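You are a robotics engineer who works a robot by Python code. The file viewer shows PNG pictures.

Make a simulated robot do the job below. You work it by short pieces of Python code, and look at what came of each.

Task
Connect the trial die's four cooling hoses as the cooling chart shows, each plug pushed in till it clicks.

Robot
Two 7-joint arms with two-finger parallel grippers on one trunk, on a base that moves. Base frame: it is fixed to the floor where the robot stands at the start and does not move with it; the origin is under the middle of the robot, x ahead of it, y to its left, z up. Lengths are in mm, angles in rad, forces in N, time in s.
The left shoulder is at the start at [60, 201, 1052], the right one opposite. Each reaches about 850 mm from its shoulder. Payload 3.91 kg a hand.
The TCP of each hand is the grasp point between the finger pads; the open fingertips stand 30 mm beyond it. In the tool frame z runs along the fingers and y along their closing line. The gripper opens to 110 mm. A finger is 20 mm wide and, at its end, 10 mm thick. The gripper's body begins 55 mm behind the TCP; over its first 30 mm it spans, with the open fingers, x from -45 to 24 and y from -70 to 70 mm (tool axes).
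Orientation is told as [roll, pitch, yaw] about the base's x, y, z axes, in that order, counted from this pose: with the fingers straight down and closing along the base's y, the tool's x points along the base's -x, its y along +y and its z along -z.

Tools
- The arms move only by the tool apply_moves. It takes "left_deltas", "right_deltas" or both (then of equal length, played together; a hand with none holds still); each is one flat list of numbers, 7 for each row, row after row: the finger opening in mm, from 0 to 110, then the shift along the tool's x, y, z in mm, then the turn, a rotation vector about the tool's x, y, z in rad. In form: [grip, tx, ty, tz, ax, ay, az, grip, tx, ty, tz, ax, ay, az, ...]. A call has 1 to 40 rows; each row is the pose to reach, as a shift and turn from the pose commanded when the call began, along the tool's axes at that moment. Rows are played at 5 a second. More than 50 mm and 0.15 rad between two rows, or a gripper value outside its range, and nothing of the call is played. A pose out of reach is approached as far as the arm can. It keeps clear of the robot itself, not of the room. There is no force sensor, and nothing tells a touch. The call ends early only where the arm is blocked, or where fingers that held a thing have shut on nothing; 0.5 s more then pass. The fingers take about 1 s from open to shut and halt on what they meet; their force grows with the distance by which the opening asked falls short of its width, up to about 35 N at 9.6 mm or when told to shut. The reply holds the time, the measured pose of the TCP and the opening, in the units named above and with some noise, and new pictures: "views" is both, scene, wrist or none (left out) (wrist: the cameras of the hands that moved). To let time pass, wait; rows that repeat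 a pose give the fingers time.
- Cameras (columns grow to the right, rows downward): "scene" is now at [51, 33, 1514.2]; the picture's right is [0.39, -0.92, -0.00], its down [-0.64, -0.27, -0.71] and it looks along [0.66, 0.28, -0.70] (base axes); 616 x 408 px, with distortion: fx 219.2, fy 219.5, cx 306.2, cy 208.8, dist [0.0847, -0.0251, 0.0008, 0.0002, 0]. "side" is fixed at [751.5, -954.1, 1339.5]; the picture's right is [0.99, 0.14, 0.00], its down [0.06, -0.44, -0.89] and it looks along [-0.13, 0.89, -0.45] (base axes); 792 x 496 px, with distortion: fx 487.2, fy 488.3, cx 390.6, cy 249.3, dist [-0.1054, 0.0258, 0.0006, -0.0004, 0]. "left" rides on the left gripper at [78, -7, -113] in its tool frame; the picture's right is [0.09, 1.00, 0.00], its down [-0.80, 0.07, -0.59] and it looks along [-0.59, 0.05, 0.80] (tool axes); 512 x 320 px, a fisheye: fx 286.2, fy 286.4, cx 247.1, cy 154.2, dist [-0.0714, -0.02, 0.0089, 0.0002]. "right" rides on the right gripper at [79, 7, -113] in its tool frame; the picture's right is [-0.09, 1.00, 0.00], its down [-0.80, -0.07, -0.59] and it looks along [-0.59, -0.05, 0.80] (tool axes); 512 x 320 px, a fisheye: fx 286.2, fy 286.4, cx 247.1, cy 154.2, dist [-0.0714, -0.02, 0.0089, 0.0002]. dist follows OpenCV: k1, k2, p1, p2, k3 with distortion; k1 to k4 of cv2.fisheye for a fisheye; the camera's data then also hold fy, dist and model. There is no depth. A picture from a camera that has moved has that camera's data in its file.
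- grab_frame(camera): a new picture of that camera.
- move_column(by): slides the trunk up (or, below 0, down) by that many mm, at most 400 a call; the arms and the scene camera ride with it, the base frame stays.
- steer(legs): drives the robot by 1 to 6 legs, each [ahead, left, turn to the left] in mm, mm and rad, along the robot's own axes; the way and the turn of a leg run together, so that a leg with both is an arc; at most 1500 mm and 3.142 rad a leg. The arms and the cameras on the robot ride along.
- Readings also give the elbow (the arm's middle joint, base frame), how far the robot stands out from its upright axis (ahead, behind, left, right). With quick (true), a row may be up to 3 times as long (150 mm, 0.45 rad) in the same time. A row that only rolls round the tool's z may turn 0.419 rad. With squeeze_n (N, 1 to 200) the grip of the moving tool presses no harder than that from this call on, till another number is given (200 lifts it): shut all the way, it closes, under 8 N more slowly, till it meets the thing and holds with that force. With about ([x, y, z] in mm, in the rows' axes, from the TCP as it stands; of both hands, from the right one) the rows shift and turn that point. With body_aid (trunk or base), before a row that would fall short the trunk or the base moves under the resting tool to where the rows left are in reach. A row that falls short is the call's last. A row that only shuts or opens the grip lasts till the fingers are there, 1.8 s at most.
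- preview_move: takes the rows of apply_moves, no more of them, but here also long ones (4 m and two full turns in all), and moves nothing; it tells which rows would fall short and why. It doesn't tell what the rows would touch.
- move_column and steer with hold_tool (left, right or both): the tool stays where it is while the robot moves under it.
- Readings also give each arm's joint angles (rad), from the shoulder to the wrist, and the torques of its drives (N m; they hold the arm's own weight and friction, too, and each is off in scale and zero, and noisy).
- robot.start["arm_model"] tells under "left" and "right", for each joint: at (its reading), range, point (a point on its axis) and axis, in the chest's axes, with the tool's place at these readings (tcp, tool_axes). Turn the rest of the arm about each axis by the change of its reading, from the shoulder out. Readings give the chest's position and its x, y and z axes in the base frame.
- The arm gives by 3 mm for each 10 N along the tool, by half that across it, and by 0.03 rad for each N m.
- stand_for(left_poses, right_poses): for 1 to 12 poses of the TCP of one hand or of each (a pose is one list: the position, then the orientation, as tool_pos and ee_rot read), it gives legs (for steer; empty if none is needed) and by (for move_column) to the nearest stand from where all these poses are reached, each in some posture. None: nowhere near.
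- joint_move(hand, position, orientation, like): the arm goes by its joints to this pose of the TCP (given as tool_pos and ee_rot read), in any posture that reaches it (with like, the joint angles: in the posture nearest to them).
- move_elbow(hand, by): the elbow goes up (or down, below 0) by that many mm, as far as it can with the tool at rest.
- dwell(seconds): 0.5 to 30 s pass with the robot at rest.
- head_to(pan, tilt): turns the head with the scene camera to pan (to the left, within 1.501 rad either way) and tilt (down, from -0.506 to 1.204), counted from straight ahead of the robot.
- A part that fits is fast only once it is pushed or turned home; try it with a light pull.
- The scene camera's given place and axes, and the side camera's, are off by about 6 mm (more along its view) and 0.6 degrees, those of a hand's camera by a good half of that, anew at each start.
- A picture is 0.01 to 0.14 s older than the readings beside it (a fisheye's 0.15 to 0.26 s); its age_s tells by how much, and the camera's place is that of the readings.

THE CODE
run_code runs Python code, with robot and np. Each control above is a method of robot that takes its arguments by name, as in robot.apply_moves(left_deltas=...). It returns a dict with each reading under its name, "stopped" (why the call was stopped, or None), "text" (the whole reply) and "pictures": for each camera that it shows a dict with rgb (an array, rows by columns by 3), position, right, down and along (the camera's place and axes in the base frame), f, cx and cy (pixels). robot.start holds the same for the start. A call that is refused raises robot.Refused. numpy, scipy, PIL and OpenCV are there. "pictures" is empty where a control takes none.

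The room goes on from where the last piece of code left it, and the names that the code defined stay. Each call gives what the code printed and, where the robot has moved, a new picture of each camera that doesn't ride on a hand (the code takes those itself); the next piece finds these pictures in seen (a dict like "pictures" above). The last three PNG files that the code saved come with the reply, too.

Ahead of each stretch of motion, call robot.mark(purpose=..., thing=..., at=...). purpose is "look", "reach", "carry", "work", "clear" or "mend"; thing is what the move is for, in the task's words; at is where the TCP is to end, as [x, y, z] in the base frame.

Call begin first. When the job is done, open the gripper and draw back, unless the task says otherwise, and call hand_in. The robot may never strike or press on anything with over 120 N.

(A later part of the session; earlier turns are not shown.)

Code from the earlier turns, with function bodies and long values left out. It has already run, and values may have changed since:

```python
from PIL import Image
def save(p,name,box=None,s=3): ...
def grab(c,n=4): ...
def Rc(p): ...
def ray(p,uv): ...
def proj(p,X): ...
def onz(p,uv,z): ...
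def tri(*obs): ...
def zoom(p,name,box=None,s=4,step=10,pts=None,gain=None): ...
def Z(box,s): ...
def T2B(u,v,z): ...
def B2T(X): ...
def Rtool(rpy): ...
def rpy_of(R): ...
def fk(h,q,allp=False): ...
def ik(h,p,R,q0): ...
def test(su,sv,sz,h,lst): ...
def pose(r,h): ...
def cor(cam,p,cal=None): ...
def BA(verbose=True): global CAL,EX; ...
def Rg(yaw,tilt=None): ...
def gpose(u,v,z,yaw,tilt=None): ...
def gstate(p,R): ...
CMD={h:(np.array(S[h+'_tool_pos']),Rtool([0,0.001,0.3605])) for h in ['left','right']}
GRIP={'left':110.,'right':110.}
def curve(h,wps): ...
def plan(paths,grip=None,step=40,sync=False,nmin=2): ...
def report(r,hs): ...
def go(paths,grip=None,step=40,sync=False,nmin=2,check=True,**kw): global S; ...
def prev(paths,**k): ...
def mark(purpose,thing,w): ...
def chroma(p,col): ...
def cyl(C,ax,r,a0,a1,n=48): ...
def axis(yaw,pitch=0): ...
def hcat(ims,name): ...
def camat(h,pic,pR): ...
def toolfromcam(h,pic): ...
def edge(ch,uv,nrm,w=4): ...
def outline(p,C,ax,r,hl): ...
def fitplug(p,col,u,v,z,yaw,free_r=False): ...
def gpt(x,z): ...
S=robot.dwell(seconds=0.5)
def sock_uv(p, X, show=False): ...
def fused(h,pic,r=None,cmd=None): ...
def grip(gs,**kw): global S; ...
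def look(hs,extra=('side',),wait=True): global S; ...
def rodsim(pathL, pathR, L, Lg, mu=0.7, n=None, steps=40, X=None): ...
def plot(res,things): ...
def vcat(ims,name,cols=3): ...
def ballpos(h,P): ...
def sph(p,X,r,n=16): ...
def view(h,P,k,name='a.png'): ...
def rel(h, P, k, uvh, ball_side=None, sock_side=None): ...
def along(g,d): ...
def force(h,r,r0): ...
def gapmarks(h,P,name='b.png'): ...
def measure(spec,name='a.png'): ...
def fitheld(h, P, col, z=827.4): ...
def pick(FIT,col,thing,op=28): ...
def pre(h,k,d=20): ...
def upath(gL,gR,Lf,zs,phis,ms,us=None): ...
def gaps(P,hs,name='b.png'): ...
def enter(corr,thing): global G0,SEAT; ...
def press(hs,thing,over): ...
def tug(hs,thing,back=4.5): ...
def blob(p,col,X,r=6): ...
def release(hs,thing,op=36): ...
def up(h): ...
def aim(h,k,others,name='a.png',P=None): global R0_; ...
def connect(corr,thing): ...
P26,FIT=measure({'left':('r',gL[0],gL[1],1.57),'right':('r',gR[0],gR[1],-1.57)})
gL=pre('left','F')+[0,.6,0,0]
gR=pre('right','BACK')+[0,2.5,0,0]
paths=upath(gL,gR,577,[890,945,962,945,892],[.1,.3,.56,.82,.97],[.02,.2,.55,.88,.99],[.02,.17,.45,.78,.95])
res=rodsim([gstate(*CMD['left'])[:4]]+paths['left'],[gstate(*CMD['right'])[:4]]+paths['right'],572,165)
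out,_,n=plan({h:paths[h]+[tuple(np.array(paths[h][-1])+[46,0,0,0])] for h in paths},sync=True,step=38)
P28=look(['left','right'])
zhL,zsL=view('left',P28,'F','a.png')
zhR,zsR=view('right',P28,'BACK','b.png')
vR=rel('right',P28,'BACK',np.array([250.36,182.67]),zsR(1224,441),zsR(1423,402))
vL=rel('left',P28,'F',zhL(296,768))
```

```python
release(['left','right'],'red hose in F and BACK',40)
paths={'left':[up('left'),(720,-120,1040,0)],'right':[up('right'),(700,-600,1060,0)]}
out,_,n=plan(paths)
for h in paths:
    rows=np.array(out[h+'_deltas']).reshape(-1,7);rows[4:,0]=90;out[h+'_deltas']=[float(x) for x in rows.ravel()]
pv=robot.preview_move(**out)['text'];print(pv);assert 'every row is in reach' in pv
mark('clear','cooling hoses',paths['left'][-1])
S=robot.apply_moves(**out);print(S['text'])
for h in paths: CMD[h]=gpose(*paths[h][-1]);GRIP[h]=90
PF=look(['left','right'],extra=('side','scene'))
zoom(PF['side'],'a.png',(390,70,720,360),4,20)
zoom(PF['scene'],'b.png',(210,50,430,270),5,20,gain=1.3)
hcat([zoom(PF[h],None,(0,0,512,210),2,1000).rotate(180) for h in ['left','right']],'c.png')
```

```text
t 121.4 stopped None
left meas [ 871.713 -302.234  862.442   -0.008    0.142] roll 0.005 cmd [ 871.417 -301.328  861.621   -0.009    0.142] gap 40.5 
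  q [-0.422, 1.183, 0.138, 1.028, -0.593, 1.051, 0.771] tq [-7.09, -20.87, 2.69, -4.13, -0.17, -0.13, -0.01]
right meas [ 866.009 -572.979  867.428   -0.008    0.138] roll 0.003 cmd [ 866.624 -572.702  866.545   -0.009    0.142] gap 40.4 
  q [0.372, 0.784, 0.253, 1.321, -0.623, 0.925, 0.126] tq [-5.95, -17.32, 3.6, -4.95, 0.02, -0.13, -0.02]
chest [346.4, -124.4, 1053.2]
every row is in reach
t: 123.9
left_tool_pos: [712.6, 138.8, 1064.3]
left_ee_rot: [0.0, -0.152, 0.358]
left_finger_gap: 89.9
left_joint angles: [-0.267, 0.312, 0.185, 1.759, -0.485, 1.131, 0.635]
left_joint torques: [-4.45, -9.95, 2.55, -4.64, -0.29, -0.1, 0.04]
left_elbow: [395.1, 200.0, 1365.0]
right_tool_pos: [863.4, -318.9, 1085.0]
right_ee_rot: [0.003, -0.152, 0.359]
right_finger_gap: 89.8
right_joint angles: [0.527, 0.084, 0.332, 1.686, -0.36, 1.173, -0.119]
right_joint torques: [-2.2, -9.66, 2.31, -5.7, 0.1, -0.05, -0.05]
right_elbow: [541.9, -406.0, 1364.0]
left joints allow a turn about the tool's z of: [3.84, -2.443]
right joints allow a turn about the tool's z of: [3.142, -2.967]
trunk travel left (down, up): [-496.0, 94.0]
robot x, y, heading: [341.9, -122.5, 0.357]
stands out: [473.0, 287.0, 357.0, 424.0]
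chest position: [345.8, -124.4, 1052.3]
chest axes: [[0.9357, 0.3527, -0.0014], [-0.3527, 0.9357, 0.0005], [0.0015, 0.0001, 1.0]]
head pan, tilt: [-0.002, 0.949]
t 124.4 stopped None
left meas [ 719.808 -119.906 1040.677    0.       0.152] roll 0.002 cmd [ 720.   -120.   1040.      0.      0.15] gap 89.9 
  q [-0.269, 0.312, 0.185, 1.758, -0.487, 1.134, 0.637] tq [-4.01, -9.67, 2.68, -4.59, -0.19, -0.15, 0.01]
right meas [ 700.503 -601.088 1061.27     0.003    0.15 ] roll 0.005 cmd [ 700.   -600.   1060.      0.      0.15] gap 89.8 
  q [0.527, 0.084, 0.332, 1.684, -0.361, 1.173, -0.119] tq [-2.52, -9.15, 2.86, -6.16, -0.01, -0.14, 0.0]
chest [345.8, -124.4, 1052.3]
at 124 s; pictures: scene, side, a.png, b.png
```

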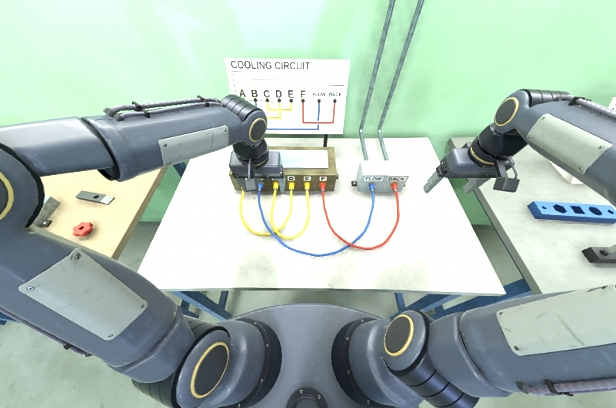

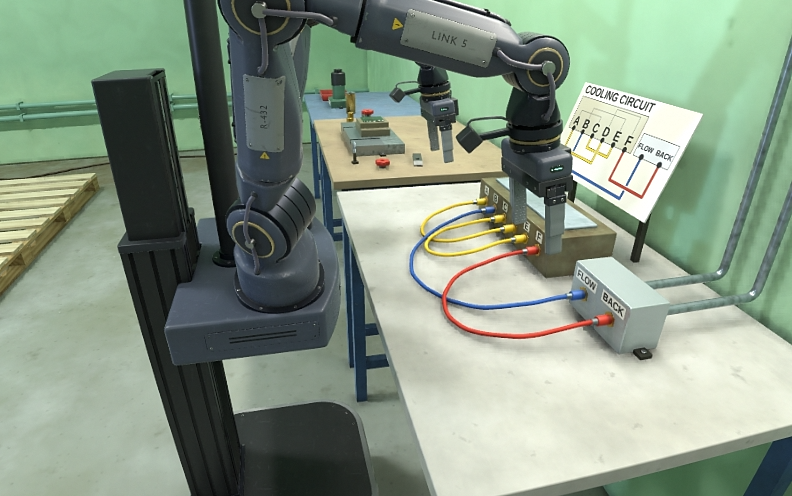

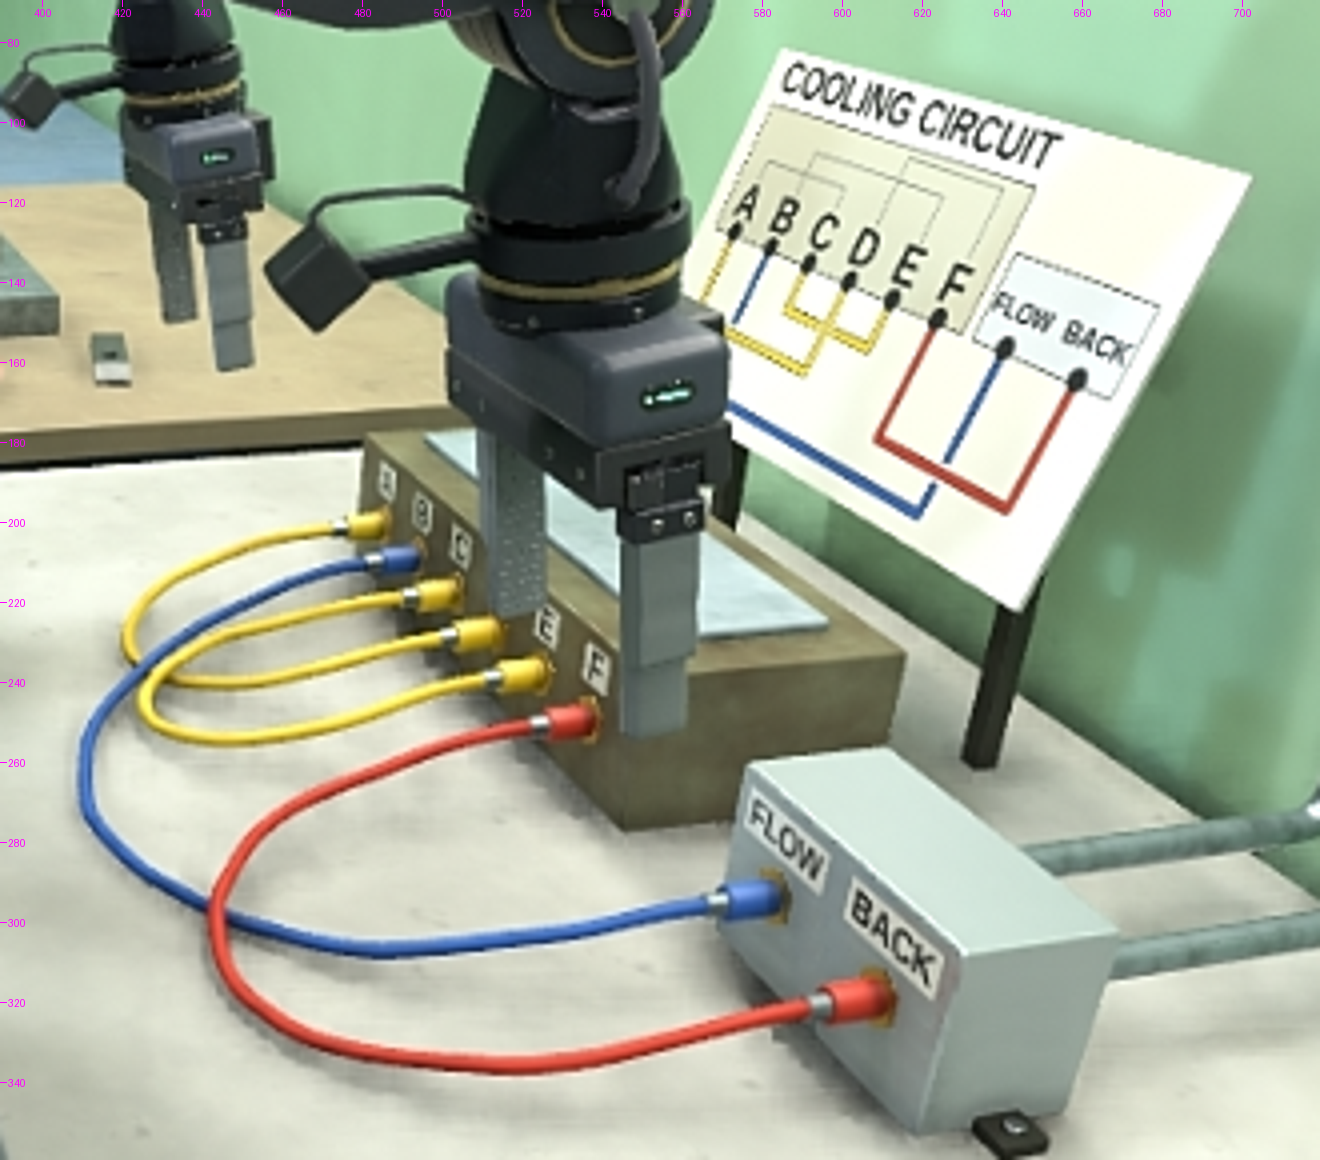

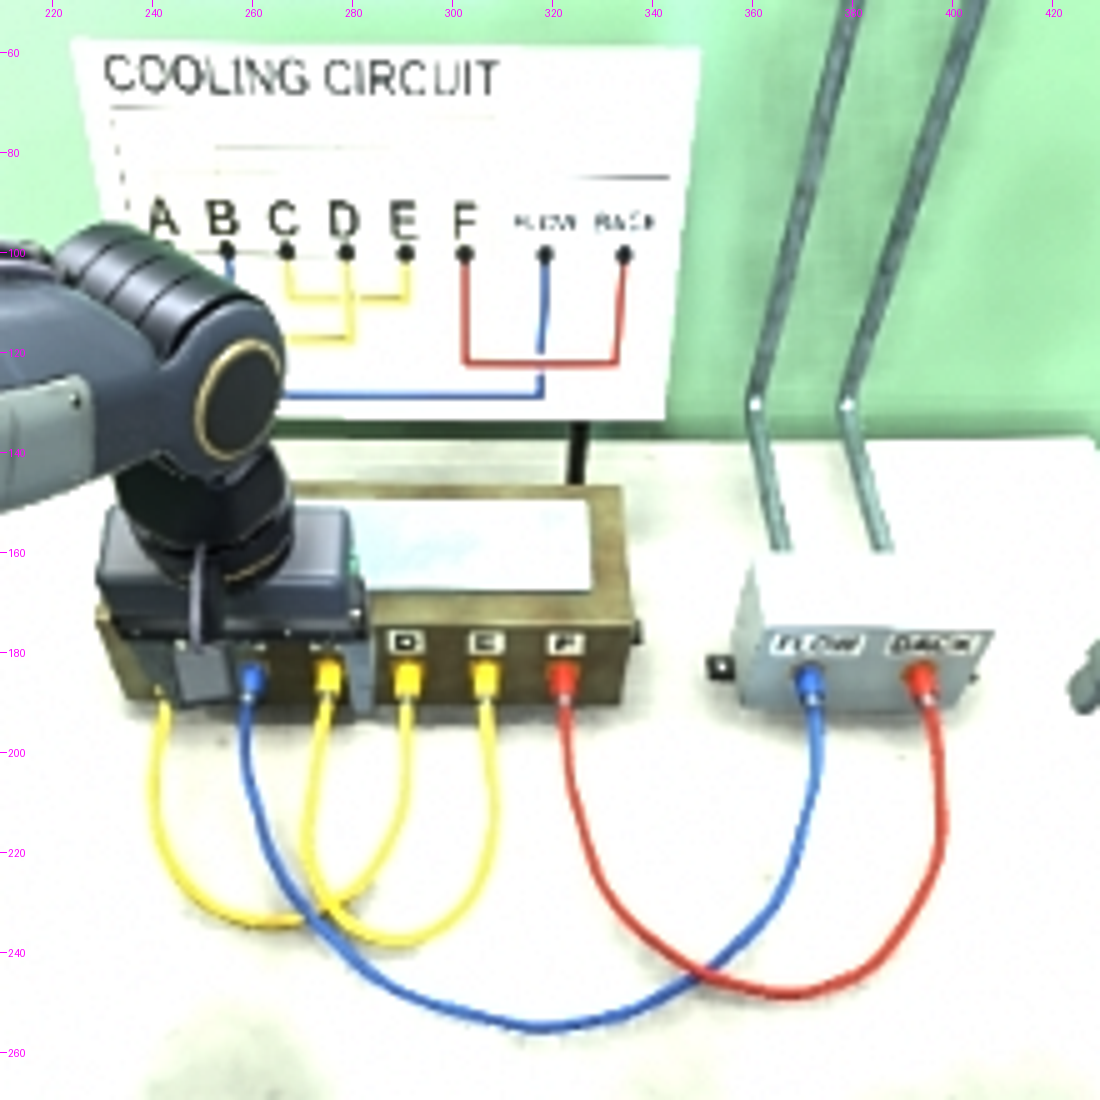

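Request:
hand_in()

```text
Handed in.
```

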